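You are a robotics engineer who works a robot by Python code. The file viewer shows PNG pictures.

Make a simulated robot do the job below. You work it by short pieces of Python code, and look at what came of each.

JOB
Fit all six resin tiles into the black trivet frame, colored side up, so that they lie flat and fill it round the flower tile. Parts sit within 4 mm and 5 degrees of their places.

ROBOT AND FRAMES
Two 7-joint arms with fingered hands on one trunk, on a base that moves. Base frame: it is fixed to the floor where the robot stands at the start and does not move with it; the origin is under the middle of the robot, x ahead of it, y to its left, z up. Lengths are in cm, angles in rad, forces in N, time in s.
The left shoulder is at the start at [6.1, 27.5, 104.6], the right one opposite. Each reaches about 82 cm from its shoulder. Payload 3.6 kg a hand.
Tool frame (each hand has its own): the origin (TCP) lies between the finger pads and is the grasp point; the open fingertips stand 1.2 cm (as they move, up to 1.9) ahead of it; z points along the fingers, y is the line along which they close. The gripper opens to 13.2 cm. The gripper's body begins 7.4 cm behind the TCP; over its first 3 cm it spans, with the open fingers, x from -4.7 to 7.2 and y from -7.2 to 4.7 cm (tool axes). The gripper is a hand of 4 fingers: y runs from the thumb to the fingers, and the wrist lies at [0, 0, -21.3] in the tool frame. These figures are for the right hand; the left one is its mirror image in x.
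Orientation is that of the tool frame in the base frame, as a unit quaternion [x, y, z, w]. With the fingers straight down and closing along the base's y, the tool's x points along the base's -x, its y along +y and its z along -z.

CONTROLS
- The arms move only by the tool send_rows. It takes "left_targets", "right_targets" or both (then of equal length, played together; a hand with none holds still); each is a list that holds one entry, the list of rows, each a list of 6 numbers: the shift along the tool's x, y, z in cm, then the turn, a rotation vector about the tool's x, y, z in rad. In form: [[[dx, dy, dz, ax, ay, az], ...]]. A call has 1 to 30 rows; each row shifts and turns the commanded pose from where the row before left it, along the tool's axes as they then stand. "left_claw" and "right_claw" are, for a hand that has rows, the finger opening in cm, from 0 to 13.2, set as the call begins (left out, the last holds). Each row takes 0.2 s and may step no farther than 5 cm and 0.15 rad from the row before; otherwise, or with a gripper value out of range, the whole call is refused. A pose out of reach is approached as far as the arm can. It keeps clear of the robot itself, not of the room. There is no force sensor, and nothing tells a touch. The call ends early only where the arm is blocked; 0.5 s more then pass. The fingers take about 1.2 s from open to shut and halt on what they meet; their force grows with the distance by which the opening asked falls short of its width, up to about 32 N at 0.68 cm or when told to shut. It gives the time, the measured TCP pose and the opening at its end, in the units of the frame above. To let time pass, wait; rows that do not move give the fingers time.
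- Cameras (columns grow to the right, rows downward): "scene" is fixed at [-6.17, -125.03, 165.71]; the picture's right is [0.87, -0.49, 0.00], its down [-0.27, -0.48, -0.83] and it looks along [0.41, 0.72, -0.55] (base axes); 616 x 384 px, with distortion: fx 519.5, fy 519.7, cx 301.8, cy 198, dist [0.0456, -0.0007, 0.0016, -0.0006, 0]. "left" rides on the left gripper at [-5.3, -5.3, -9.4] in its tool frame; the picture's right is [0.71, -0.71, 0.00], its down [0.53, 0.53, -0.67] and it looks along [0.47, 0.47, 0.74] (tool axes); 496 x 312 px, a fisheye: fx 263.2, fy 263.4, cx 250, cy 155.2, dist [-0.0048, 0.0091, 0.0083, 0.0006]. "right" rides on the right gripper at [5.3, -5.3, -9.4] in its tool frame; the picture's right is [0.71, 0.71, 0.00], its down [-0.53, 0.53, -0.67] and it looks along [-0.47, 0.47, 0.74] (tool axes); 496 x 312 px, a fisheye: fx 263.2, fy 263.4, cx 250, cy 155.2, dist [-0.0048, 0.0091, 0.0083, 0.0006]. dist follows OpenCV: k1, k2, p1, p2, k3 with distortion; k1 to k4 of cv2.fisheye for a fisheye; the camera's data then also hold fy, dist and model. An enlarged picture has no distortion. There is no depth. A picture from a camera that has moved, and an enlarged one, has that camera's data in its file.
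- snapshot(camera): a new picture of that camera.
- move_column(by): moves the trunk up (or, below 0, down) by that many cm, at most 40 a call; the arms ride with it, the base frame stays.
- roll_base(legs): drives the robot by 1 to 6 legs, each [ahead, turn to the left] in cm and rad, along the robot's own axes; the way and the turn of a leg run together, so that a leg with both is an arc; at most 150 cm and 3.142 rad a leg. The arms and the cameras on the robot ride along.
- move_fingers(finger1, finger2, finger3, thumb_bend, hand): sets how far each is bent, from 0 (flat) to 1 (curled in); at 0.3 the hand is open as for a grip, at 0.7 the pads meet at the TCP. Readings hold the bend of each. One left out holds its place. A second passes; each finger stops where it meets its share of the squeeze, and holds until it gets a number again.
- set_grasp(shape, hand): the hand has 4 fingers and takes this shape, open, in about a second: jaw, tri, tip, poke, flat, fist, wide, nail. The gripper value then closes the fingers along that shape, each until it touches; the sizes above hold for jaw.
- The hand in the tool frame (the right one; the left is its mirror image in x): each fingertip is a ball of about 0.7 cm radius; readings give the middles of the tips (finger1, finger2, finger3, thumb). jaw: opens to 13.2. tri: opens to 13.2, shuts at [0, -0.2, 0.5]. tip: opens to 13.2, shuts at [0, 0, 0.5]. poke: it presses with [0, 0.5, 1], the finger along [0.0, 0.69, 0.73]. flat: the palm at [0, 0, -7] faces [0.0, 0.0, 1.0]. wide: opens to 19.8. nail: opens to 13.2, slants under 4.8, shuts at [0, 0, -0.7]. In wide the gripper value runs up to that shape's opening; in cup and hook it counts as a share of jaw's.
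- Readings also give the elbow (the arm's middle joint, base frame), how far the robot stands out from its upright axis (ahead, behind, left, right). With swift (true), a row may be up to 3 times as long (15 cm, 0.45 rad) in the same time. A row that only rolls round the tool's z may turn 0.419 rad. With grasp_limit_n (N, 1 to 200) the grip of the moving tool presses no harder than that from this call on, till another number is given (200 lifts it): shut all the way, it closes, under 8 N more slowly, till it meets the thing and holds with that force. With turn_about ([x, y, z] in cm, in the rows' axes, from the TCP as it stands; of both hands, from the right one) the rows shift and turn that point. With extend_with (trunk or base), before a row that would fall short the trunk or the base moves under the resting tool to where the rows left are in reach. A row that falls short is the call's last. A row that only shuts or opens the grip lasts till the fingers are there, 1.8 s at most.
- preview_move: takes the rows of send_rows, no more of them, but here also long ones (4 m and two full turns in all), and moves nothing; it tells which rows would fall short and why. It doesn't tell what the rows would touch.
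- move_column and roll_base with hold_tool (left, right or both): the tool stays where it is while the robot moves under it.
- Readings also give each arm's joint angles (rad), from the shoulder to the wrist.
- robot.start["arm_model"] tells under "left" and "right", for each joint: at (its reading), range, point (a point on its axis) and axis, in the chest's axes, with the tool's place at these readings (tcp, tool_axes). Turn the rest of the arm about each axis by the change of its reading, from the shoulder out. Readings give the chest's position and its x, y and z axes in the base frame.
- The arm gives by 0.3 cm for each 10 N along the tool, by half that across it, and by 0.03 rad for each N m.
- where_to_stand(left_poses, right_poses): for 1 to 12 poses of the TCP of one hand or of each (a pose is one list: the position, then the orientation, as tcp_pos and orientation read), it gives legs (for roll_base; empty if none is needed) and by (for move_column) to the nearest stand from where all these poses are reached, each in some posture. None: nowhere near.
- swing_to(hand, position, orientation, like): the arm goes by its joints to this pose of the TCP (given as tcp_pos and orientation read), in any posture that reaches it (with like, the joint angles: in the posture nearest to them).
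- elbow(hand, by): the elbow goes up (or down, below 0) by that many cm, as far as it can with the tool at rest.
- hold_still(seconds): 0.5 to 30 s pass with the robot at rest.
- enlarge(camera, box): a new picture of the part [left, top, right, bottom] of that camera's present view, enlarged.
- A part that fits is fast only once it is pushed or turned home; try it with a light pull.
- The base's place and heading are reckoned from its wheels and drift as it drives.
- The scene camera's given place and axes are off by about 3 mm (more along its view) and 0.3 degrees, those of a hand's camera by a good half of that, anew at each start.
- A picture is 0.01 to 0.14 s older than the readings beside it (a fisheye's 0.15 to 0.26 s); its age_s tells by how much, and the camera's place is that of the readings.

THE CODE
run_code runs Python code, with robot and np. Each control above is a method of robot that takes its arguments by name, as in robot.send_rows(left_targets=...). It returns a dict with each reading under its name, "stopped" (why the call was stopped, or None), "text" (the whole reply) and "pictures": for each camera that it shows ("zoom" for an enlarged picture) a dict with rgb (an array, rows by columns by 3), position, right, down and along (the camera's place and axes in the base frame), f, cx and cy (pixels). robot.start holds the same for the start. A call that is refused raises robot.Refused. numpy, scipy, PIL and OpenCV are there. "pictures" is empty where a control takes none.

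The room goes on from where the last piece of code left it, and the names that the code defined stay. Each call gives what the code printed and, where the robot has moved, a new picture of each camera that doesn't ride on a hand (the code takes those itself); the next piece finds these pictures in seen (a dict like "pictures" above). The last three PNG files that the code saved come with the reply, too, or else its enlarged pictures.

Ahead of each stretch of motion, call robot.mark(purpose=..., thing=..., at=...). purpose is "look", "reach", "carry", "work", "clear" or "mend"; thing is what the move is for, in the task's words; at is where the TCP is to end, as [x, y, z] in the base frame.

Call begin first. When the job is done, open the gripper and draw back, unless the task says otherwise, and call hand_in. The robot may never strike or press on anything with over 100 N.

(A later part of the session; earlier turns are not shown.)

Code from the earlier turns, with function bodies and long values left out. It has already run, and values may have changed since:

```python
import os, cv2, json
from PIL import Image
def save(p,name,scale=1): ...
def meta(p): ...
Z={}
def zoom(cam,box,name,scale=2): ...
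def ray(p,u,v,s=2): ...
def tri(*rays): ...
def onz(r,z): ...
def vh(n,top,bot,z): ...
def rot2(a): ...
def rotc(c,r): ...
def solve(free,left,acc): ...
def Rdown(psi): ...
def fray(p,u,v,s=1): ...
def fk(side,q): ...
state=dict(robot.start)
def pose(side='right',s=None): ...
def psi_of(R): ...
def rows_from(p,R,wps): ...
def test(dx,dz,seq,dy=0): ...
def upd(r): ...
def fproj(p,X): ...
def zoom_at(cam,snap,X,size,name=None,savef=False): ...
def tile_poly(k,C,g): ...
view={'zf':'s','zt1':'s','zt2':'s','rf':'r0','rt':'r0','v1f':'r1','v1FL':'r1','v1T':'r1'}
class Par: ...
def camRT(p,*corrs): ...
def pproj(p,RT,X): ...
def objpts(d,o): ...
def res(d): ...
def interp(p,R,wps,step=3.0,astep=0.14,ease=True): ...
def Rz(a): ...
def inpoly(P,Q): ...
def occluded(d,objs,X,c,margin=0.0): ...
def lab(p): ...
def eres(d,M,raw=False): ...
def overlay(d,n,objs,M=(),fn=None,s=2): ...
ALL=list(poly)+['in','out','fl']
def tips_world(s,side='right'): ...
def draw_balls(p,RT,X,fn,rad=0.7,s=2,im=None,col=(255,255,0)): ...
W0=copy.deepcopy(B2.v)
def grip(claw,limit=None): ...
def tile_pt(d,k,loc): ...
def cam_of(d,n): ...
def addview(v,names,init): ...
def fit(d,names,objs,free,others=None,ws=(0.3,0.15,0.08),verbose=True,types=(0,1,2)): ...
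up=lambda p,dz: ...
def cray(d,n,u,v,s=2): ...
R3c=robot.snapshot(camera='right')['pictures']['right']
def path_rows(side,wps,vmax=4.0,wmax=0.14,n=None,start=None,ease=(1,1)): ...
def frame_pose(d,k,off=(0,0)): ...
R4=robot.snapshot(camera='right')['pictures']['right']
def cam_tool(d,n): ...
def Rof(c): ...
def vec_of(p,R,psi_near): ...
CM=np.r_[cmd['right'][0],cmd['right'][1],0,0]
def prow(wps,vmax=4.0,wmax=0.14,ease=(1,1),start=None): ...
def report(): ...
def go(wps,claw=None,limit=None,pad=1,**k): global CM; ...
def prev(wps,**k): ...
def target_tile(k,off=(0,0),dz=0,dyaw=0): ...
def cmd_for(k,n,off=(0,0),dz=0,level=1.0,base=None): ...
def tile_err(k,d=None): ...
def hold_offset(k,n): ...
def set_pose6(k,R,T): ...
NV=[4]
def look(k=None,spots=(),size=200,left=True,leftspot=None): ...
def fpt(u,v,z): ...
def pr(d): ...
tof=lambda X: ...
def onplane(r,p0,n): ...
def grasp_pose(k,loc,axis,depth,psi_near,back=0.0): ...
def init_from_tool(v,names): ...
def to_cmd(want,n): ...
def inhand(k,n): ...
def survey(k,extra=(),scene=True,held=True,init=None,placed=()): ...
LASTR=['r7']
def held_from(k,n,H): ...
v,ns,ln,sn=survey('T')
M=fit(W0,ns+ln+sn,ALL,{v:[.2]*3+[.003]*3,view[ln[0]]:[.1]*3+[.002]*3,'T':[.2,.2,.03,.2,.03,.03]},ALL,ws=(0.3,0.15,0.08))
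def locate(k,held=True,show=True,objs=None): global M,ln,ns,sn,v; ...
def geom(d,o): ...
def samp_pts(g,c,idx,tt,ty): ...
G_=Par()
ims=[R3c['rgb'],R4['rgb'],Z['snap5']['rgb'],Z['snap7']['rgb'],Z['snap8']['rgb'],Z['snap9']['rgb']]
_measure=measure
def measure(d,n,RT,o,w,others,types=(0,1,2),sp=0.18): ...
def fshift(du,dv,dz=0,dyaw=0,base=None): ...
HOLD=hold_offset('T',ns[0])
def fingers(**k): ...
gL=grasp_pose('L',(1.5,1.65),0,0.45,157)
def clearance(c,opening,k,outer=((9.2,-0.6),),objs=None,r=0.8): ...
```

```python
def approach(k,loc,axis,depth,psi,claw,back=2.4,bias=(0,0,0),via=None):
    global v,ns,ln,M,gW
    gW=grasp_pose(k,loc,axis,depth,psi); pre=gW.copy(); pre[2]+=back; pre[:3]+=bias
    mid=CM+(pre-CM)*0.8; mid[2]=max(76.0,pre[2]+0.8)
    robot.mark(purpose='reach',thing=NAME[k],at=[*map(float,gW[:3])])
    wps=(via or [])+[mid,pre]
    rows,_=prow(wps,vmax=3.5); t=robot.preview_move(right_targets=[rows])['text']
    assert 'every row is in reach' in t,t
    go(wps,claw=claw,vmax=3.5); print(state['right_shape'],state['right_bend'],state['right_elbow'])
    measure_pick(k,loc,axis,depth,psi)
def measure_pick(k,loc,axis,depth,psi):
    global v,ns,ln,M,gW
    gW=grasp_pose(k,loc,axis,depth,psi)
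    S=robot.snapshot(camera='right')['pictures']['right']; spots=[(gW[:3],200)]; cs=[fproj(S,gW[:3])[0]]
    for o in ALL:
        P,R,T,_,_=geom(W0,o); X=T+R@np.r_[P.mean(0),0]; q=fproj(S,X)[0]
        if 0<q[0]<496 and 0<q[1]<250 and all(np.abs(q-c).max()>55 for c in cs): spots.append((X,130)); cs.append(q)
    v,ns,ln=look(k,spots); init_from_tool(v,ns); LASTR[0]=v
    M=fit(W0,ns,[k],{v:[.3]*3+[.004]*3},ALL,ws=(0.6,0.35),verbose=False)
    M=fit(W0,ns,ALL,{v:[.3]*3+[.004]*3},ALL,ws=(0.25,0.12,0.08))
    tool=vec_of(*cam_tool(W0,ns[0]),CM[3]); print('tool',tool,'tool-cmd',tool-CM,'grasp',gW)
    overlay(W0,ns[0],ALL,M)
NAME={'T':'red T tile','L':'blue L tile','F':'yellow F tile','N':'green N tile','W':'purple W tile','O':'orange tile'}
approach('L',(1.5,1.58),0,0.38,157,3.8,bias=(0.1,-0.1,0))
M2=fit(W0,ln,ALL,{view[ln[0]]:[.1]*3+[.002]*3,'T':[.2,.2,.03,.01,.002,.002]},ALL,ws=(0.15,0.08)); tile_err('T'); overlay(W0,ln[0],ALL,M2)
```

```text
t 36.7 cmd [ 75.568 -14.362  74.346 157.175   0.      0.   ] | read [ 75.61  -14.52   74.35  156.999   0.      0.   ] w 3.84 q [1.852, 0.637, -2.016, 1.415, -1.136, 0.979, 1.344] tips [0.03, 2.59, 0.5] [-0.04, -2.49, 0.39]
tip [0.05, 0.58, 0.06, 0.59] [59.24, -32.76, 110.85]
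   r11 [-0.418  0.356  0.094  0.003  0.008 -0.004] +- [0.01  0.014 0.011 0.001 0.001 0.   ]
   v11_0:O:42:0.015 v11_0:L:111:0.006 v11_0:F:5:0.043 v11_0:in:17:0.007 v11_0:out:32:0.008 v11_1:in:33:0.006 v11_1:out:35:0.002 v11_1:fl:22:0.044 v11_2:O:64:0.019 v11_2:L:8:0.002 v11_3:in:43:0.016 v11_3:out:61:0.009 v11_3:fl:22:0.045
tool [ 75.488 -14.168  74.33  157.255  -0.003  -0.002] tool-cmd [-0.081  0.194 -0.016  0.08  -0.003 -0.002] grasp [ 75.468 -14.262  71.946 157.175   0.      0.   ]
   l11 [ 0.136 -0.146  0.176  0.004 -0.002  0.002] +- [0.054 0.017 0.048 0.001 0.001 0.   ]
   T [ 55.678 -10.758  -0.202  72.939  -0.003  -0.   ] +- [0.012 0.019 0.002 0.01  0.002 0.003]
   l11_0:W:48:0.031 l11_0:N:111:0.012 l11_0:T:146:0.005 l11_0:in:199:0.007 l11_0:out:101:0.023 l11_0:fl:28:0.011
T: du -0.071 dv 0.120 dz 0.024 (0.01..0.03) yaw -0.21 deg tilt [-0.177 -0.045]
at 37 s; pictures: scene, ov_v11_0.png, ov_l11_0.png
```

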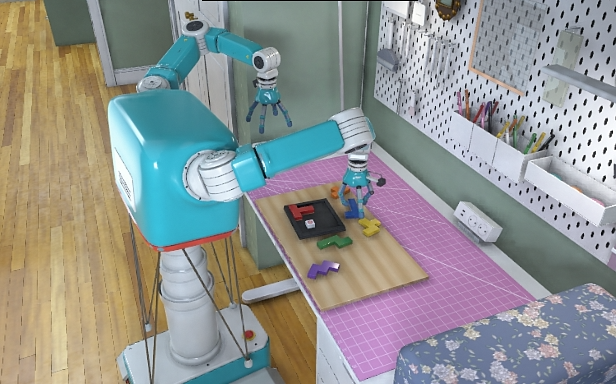

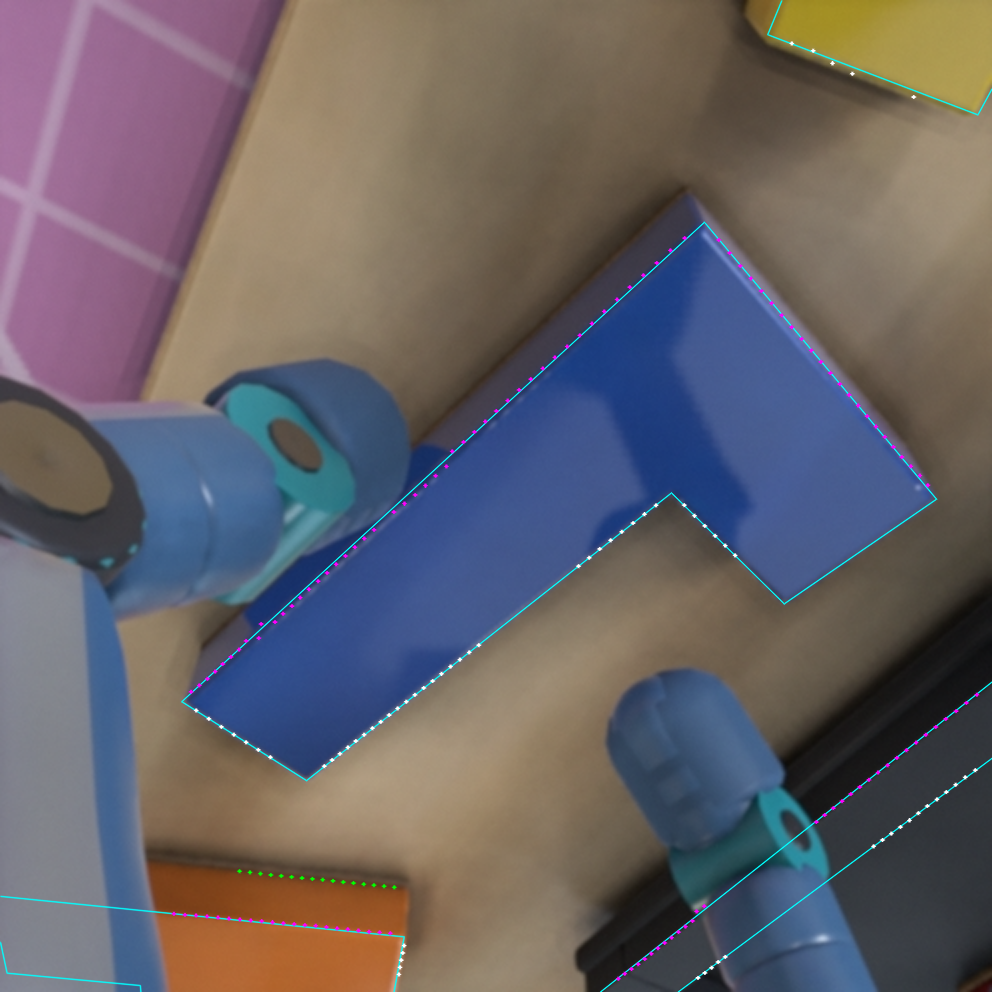

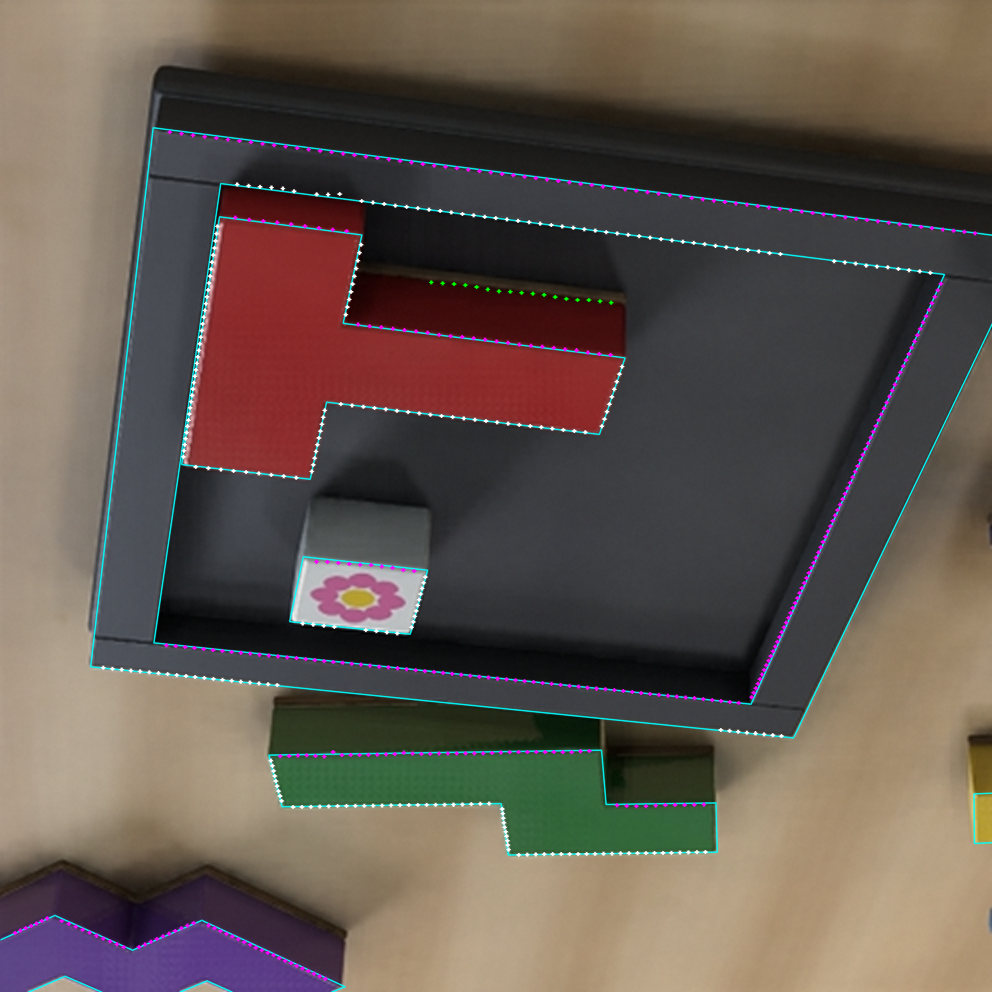

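```python
def scene_pic(box=(278,193,352,240)):
    NV[0]+=1; n=f's{NV[0]}'; Z[n]=robot.enlarge(camera='scene',box=list(box))['pictures']['zoom']; view[n]=n; W0[n]=W0['s'].copy(); return n
SP=[.005]*3+[.0002]*3
s_=scene_pic()
zoom_at('right',Z['snap11'],fpt(3,11,72.9),110,'v11_T'); view['v11_T']=v
M2=fit(W0,ln+[s_,'v11_T']+ns,ALL,{v:[.1]*3+[.002]*3,s_:SP,view[ln[0]]:[.1]*3+[.002]*3,'T':[.2,.2,.03,.1,.002,.002]},ALL,ws=(0.15,0.08)); tile_err('T'); overlay(W0,s_,ALL,M2);overlay(W0,'v11_T',ALL,M2)
```

```text
r11 [-0.42   0.355  0.099  0.003  0.008 -0.004] +- [0.009 0.012 0.01  0.001 0.    0.   ]
   s12 [ 0.096  0.42  -0.299  0.007 -0.003 -0.001] +- [0.005 0.005 0.005 0.    0.    0.   ]
   l11 [ 0.134 -0.145  0.169  0.004 -0.002  0.002] +- [0.031 0.017 0.04  0.    0.001 0.   ]
   T [ 55.672 -10.79   -0.202  72.921  -0.002   0.   ] +- [0.006 0.01  0.001 0.005 0.002 0.001]
   l11_0:W:48:0.031 l11_0:N:111:0.010 l11_0:T:146:0.006 l11_0:in:198:0.007 l11_0:out:101:0.023 l11_0:fl:28:0.012 s12:N:49:0.006 s12:T:156:0.015 s12:O:31:0.010 s12:L:77:0.017 s12:in:268:0.009 s12:out:320:0.012 s12:fl:39:0.007 v11_T:in:20:0.005 v11_T:out:13:0.006 v11_T:fl:12:0.019 v11_0:O:42:0.016 v11_0:L:110:0.009 v11_0:F:4:0.023 v11_0:in:17:0.006 v11_0:out:32:0.007 v11_1:in:33:0.008 v11_1:out:35:0.004 v11_1:fl:22:0.041 v11_2:O:64:0.019 v11_2:L:9:0.002 v11_3:in:43:0.019 v11_3:out:60:0.012 v11_3:fl:22:0.042
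T: du -0.074 dv 0.089 dz 0.007 (0.00..0.01) yaw -0.17 deg tilt [-0.095 -0.012]
at 37 s; pictures: ov_s12.png, ov_v11_T.png
```

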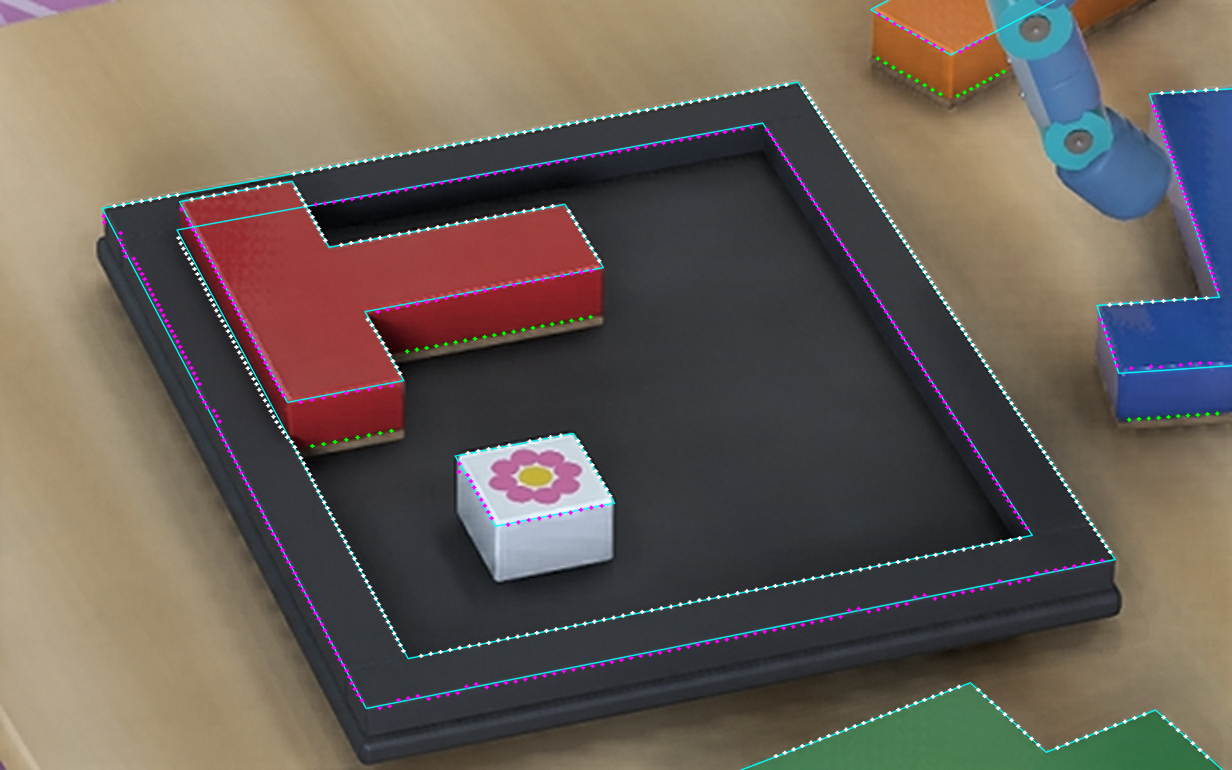

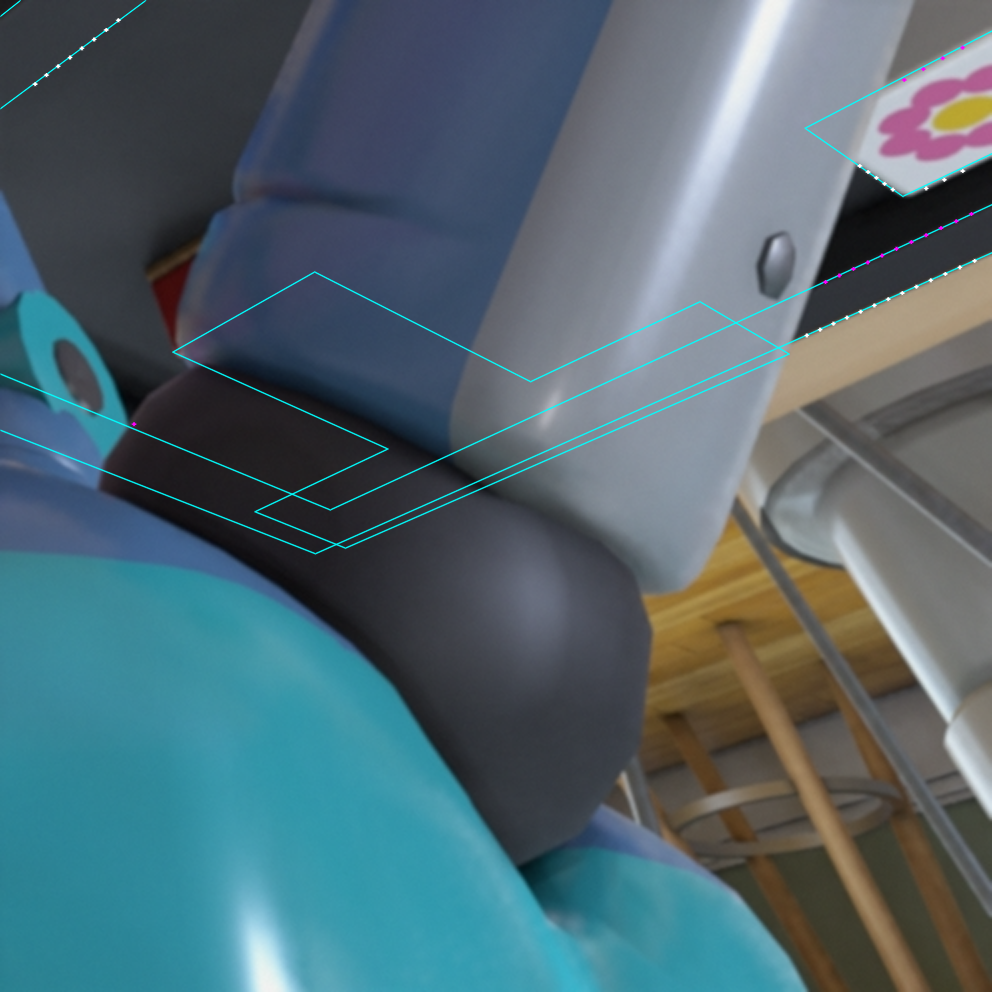

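```python
def descend_and_grip(k,bend=0.72,limit=12):
    g=to_cmd(gW,ns[0]); g[4:]=0; g1=g.copy(); g1[2]+=1.4
    go([g1,g],vmax=1.2,pad=0,limit=limit)
    fingers(finger1=0.0,finger3=0.0,finger2=bend,thumb_bend=bend)
descend_and_grip('L')
def look_held(k,dz0=0):
    global v,ns,ln,M,HOLD
    S=robot.snapshot(camera='right')['pictures']['right']; spots=[(CM[:3]+[0,0,-0.2],230)]; cs=[fproj(S,CM[:3])[0]]
    for o in ALL:
        P,R,T,_,_=geom(W0,o); X=T+R@np.r_[P.mean(0),0]; q=fproj(S,X)[0]
        if 0<q[0]<496 and 0<q[1]<250 and all(np.abs(q-c).max()>55 for c in cs): spots.append((X,130)); cs.append(q)
    pv=LASTR[0]; v,ns,ln=look(k,spots); W0[v]=W0[pv].copy(); LASTR[0]=v
    if len(W0[k])==3: W0[k]=np.r_[W0[k],W0['zt'][0],0,0]
    W0[k][3]+=dz0
    M=fit(W0,ns,[o for o in ALL if o!=k],{v:[.15]*3+[.002]*3},ALL,ws=(0.3,0.15),verbose=False)
    M=fit(W0,ns,[k],{k:[.3,.3,.03,.1,.02,.02]},ALL,ws=(0.5,0.3),verbose=False)
    M=fit(W0,ns+ln,ALL,{v:[.1]*3+[.002]*3,view[ln[0]]:[.1]*3+[.002]*3,k:[.2,.2,.03,.2,.03,.03]},ALL,ws=(0.2,0.12,0.08))
    inhand(k,ns[0]); HOLD=hold_offset(k,ns[0]); overlay(W0,ns[0],ALL,M)
look_held('L')
```

```text
t 37.8 cmd [ 75.55  -14.46   71.966 157.092   0.      0.   ] | read [ 75.38  -14.33   72.05  156.999   0.      0.   ] w 3.84 q [1.812, 0.611, -2.03, 1.396, -1.161, 0.944, 1.353] tips [0.03, 2.59, 0.5] [-0.04, -2.49, 0.39]
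t 39.1 w 8.38 bend [0.05, 0.59, 0.08, 0.69] tips [[9.7, 0.01, -1.17], [0.01, 2.28, 0.8], [-9.39, -0.06, -0.91], [0.01, -0.95, 0.61]] fingers
   r13 [-0.233  0.247  0.277 -0.005  0.006  0.   ] +- [0.017 0.02  0.012 0.001 0.001 0.   ]
   l13 [ 0.129 -0.143  0.172  0.004 -0.002  0.002] +- [0.026 0.015 0.037 0.    0.001 0.   ]
   L [ 70.114 -16.217  -0.379  71.789  -0.012  -0.008] +- [0.04  0.047 0.005 0.05  0.009 0.006]
   v13_0:O:52:0.021 v13_0:L:119:0.005 v13_0:F:6:0.008 v13_0:in:12:0.014 v13_0:out:39:0.025 v13_1:O:56:0.019 v13_1:L:19:0.002 v13_2:T:18:0.028 v13_2:L:4:0.001 v13_2:in:32:0.022 v13_2:out:47:0.012 v13_2:fl:30:0.023 l13_0:W:49:0.029 l13_0:N:111:0.010 l13_0:T:148:0.006 l13_0:in:197:0.007 l13_0:out:100:0.021 l13_0:fl:30:0.012
tcp in tile (cells) [1.653 1.588] ball depth 0.44521517019559886 normal in tool [-0.014  0.019 -1.   ] yaw -1.2982059707566407
at 39 s; pictures: scene, ov_v13_0.png
```

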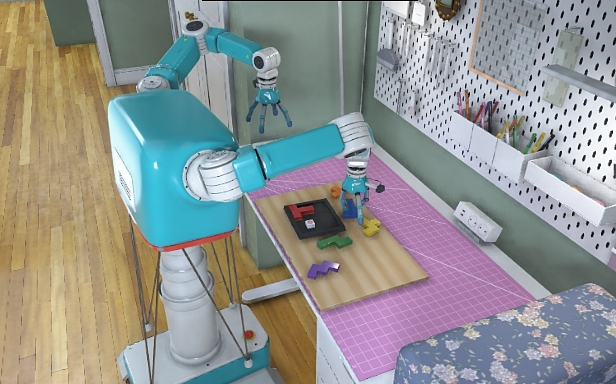

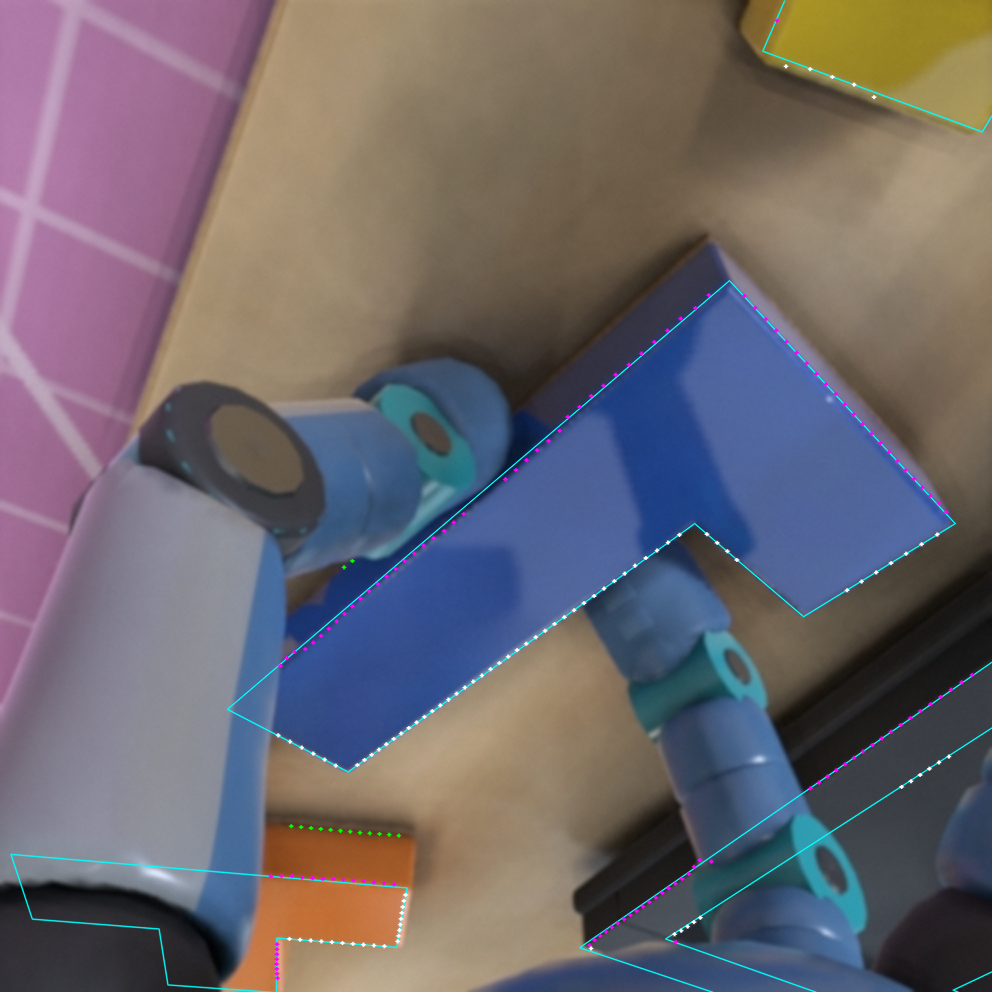

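```python
r=upd(robot.hold_still(seconds=0.5)); print(r['text']); look_held('L'); s_=scene_pic((335,195,385,232)); save(Z[s_],'a.png',2)
```

```text
clock: 39.6
left_tcp_pos: [63.84, 22.01, 90.14]
left_orientation: [0.924, -0.382, -0.001, 0.001]
left_gripper_width: 13.23
left_shape: jaw
left_bend: [0.3, 0.3, 0.3, 0.3]
left_fingertips: [[-7.24, 0.0, 0.55], [0.0, 7.32, 0.52], [7.34, 0.0, 0.46], [0.0, -7.28, 0.49]]
left_joint angles: [1.789, 1.197, -1.436, 2.042, -1.281, 1.464, 1.981]
left_elbow: [50.64, 47.87, 113.67]
right_tcp_pos: [75.58, -14.39, 72.1]
right_orientation: [-0.552, 0.834, 0.001, 0.0]
right_gripper_width: 8.36
right_shape: fingers
right_bend: [0.05, 0.58, 0.09, 0.7]
right_fingertips: [[9.7, 0.01, -1.17], [0.07, 2.35, 0.86], [-9.48, -0.01, -0.86], [0.04, -0.79, 0.61]]
right_joint angles: [1.813, 0.613, -2.026, 1.396, -1.157, 0.948, 1.349]
right_elbow: [59.33, -32.63, 109.42]
trunk travel left (down, up): [-30.0, 37.6]
robot x, y, heading: [22.97, 0.04, 0.003]
stands out: [58.3, 26.0, 54.5, 40.1]
chest position: [24.48, -0.08, 102.28]
chest axes: [[0.9954, 0.0037, -0.096], [-0.0037, 1.0, 0.0], [0.096, 0.0004, 0.9954]]
   r14 [-0.117  0.243  0.212 -0.003  0.006  0.001] +- [0.017 0.019 0.012 0.001 0.001 0.   ]
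   l14 [ 0.13  -0.134  0.165  0.004 -0.002  0.002] +- [0.026 0.015 0.037 0.    0.001 0.   ]
   L [ 69.883 -16.094  -0.381  71.838  -0.025  -0.024] +- [0.044 0.052 0.006 0.054 0.01  0.006]
   v14_0:O:51:0.018 v14_0:L:97:0.006 v14_0:F:5:0.005 v14_0:in:14:0.012 v14_0:out:45:0.024 v14_1:O:38:0.021 v14_1:L:19:0.002 v14_2:T:16:0.030 v14_2:L:4:0.002 v14_2:in:32:0.023 v14_2:out:48:0.014 v14_2:fl:30:0.021 l14_0:W:49:0.029 l14_0:N:112:0.012 l14_0:T:148:0.006 l14_0:in:198:0.007 l14_0:out:100:0.022 l14_0:fl:30:0.011
tcp in tile (cells) [1.779 1.583] ball depth 0.3820869965433849 normal in tool [-0.022  0.041 -0.999] yaw -1.2177122151224182
at 40 s; pictures: scene, ov_v14_0.png, a.png
```

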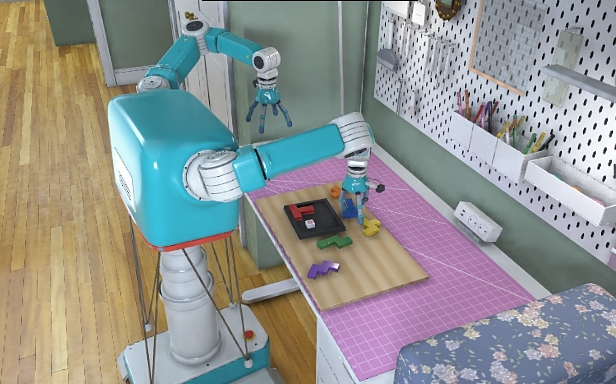

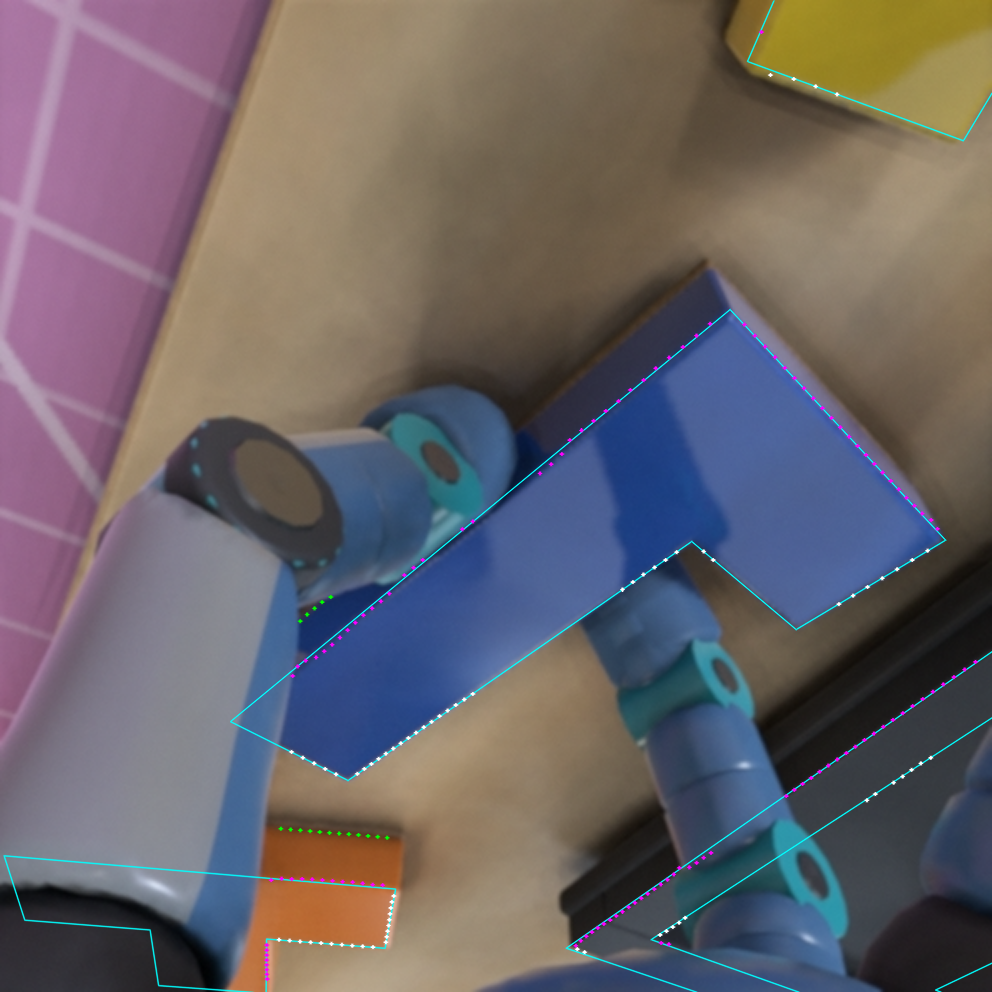

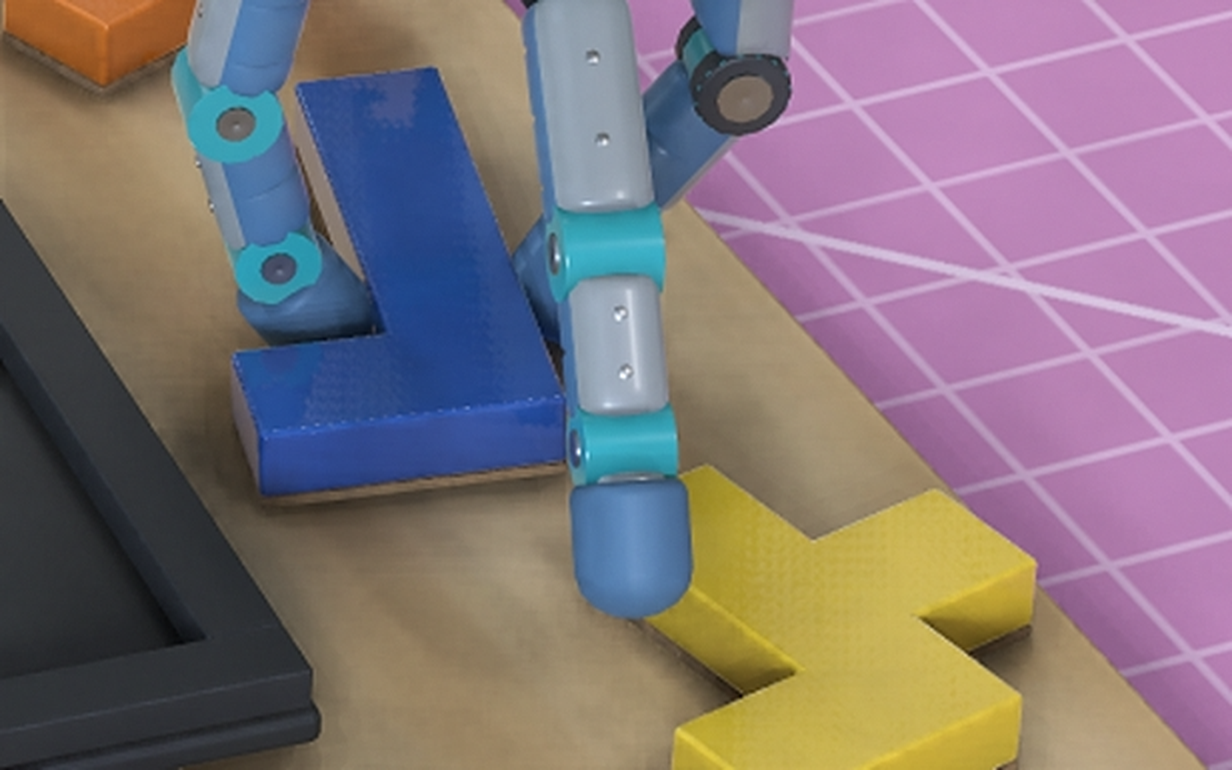

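```python
robot.mark(purpose='mend',thing='blue L tile',at=[*map(float,CM[:3])])
c=CM.copy(); c[:2]+=Rof(CM)[:2,1]*0.67; c[3]+=1.0
go([c],claw=4.2,vmax=0.8,pad=1)
grip(0,10); print(state['right_bend'],state['right_fingertips'])
fingers(finger1=0.0,finger3=0.0)
look_held('L')
```

```text
t 40.8 cmd [ 74.933 -14.199  71.966 158.092   0.      0.   ] | read [ 74.98  -14.12   71.91  157.825  -0.003  -0.002] w 5.01 q [1.815, 0.614, -2.03, 1.421, -1.166, 0.937, 1.358] tips [0.06, 3.42, 0.52] [-0.04, -2.76, 0.48]
t 42.7 cmd [ 74.933 -14.199  71.966 158.092   0.      0.   ] | read [ 75.    -14.11   71.91  157.825  -0.003  -0.002] w 1.86 q [1.815, 0.614, -2.03, 1.421, -1.166, 0.937, 1.358] tips [-0.03, 1.71, 0.49] [0.05, -1.37, 0.5]
[0.15, 0.64, 0.16, 0.65] [[8.8, -0.04, -0.27], [-0.03, 1.71, 0.49], [-8.72, -0.05, -0.18], [0.05, -1.37, 0.5]]
t 43.7 w 8.38 bend [0.05, 0.64, 0.07, 0.65] tips [[9.7, -0.02, -1.01], [-0.03, 1.71, 0.49], [-9.49, 0.02, -0.84], [0.05, -1.37, 0.5]] fingers
   r16 [-0.232  0.115  0.274 -0.007  0.001  0.004] +- [0.021 0.021 0.012 0.001 0.001 0.001]
   l16 [ 0.121 -0.138  0.172  0.004 -0.002  0.002] +- [0.026 0.015 0.037 0.    0.001 0.   ]
   L [ 69.843 -16.165  -0.382  71.814  -0.001  -0.005] +- [0.041 0.05  0.005 0.055 0.01  0.008]
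   v16_0:O:36:0.016 v16_0:L:94:0.007 v16_0:F:3:0.023 v16_0:in:18:0.025 v16_0:out:44:0.031 v16_1:O:42:0.013 v16_1:L:16:0.004 v16_2:T:14:0.047 v16_2:in:29:0.021 v16_2:out:46:0.009 v16_2:fl:30:0.013 l16_0:W:49:0.030 l16_0:N:111:0.010 l16_0:T:146:0.006 l16_0:in:197:0.007 l16_0:out:100:0.023 l16_0:fl:29:0.012
tcp in tile (cells) [1.518 1.583] ball depth 0.5325519708398825 normal in tool [-0.011  0.018 -1.   ] yaw -0.6256375287057381
at 44 s; pictures: scene, ov_v16_0.png
```

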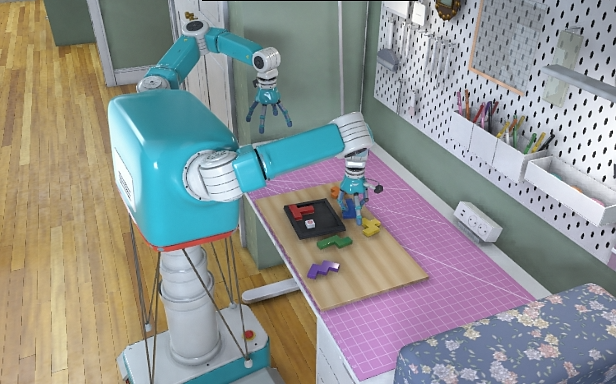

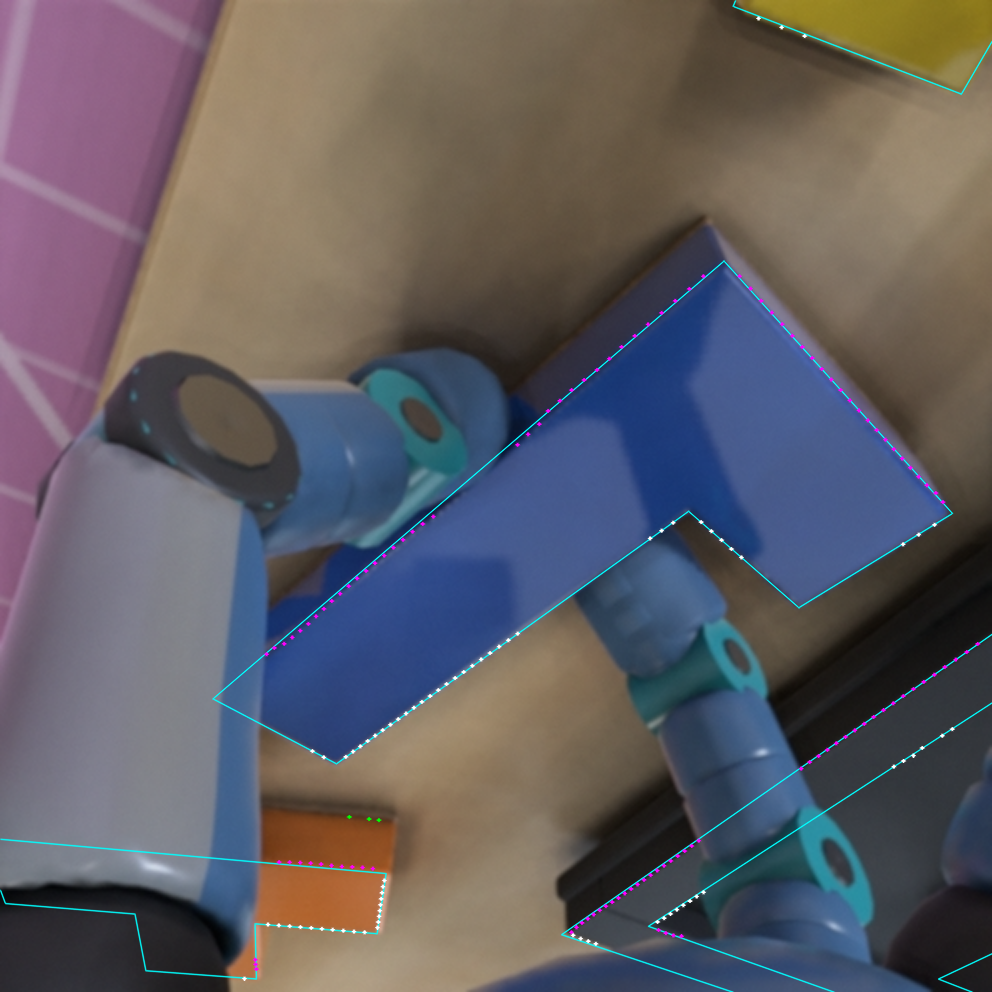

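```python
def carry(k,off=(0.1,0.1),dz=1.65,level=0.5,zt=75.4,bias=(0,0,0)):
    c1=cmd_for(k,ns[0],off=off,dz=dz,level=level); c1[:3]+=bias; print('hover',c1)
    w1=CM.copy(); w1[2]+=1.6
    w2=CM+(c1-CM)*0.06; w2[2]=zt
    w3=CM+(c1-CM)*0.94; w3[2]=zt
    wps=[w1,w2,w3,c1]; vm=[1.2,1.6,2.8,1.2]
    rows,_=prow(wps,vmax=vm,wmax=0.12); t=robot.preview_move(right_targets=[rows])['text']; assert 'every row is in reach' in t,t
    robot.mark(purpose='carry',thing=NAME[k],at=[*map(float,c1[:2]),73.4])
    go(wps,vmax=vm,wmax=0.12); print(len(rows),state['right_bend'],state['right_fingertips'],state['right_elbow'])
PLACED=['T']
def locate(k,held=True,show=True,freeplaced=False,ws0=(0.5,0.25)):
    global v,ns,ln,sn,M,HOLD
    v,ns,ln,_=survey(k,scene=False); sn=[scene_pic()]
    ST=[o for o in ALL if o!=k]
    if held: held_from(k,ns[0],HOLD)
    M=fit(W0,ns,ST,{v:[.2]*3+[.003]*3},ALL,ws=ws0,verbose=False)
    if held:
        held_from(k,ns[0],HOLD); fit(W0,ns,[k],{k:[.2,.2,.03,.1,.02,.02]},ALL,ws=(0.35,0.2),verbose=False)
    fr={v:[.2]*3+[.003]*3,view[ln[0]]:[.1]*3+[.002]*3,sn[0]:SP,k:[.2,.2,.03,.2,.03,.03]}
    if freeplaced:
        for o in PLACED:
            if o!=k: fr[o]=[.1,.1,.02,.003,.001,.001]
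    M=fit(W0,ns+ln+sn,ALL,fr,ALL,ws=(0.25,0.13,0.08),verbose=False)
    print('cam',W0[v],'sd tile',); print(' '.join(f"{m['n']}:{m['o']}:{len(e)}:{np.median(np.abs(e)):.3f}" for m,e in zip(M,eres(W0,M,True)) if m['o']==k or m['o'] in PLACED))
    if held: inhand(k,ns[0]); HOLD=hold_offset(k,ns[0])
    for o in [k]+([x for x in PLACED if x!=k] if freeplaced else []): tile_err(o)
    if show:
        for n in(ns[0],ln[0],sn[0]): overlay(W0,n,ALL,M)
carry('L',off=(0.1,0.15),level=0.0,bias=(0.2,0.05,0))
W0[LASTR[0]]=W0['r10'].copy()
locate('L')
```

```text
hover [ 65.587  -6.623  74.717 258.595   0.      0.   ]
t 47.7 cmd [ 65.587  -6.623  74.717 258.595   0.      0.   ] | read [ 65.64   -6.7    74.64  258.75   -0.005  -0.006] w 8.46 q [1.861, 0.578, -1.864, 1.738, -1.367, 1.014, 0.051] tips [-0.03, 1.71, 0.49] [0.05, -1.37, 0.5]
18 [0.04, 0.64, 0.06, 0.65] [[9.71, -0.07, -1.11], [-0.03, 1.71, 0.49], [-9.54, 0.0, -0.89], [0.05, -1.37, 0.5]] [59.17, -30.79, 110.91]
cam [-0.419  0.026 -0.126 -0.001 -0.005  0.004] sd tile
v17_0:T:70:0.013 v17_0:L:123:0.016 v17_1:T:56:0.012 v17_1:L:16:0.006 v17_2:L:22:0.017 v17_3:T:18:0.012 v17_3:L:21:0.015 v17_4:L:42:0.025 v17_5:T:71:0.012 v17_5:L:44:0.009 l17_0:T:63:0.003 l17_0:L:63:0.009 s18:T:151:0.020 s18:L:150:0.015
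tcp in tile (cells) [1.552 1.555] ball depth 0.3990992688721049 normal in tool [ 0.004 -0.001 -1.   ] yaw -0.4897258759073111
L: du 0.434 dv 0.102 dz 1.725 (1.65..1.82) yaw -0.13 deg tilt [-0.37   0.956]
at 48 s; pictures: scene, ov_v17_0.png, ov_l17_0.png, ov_s18.png
```

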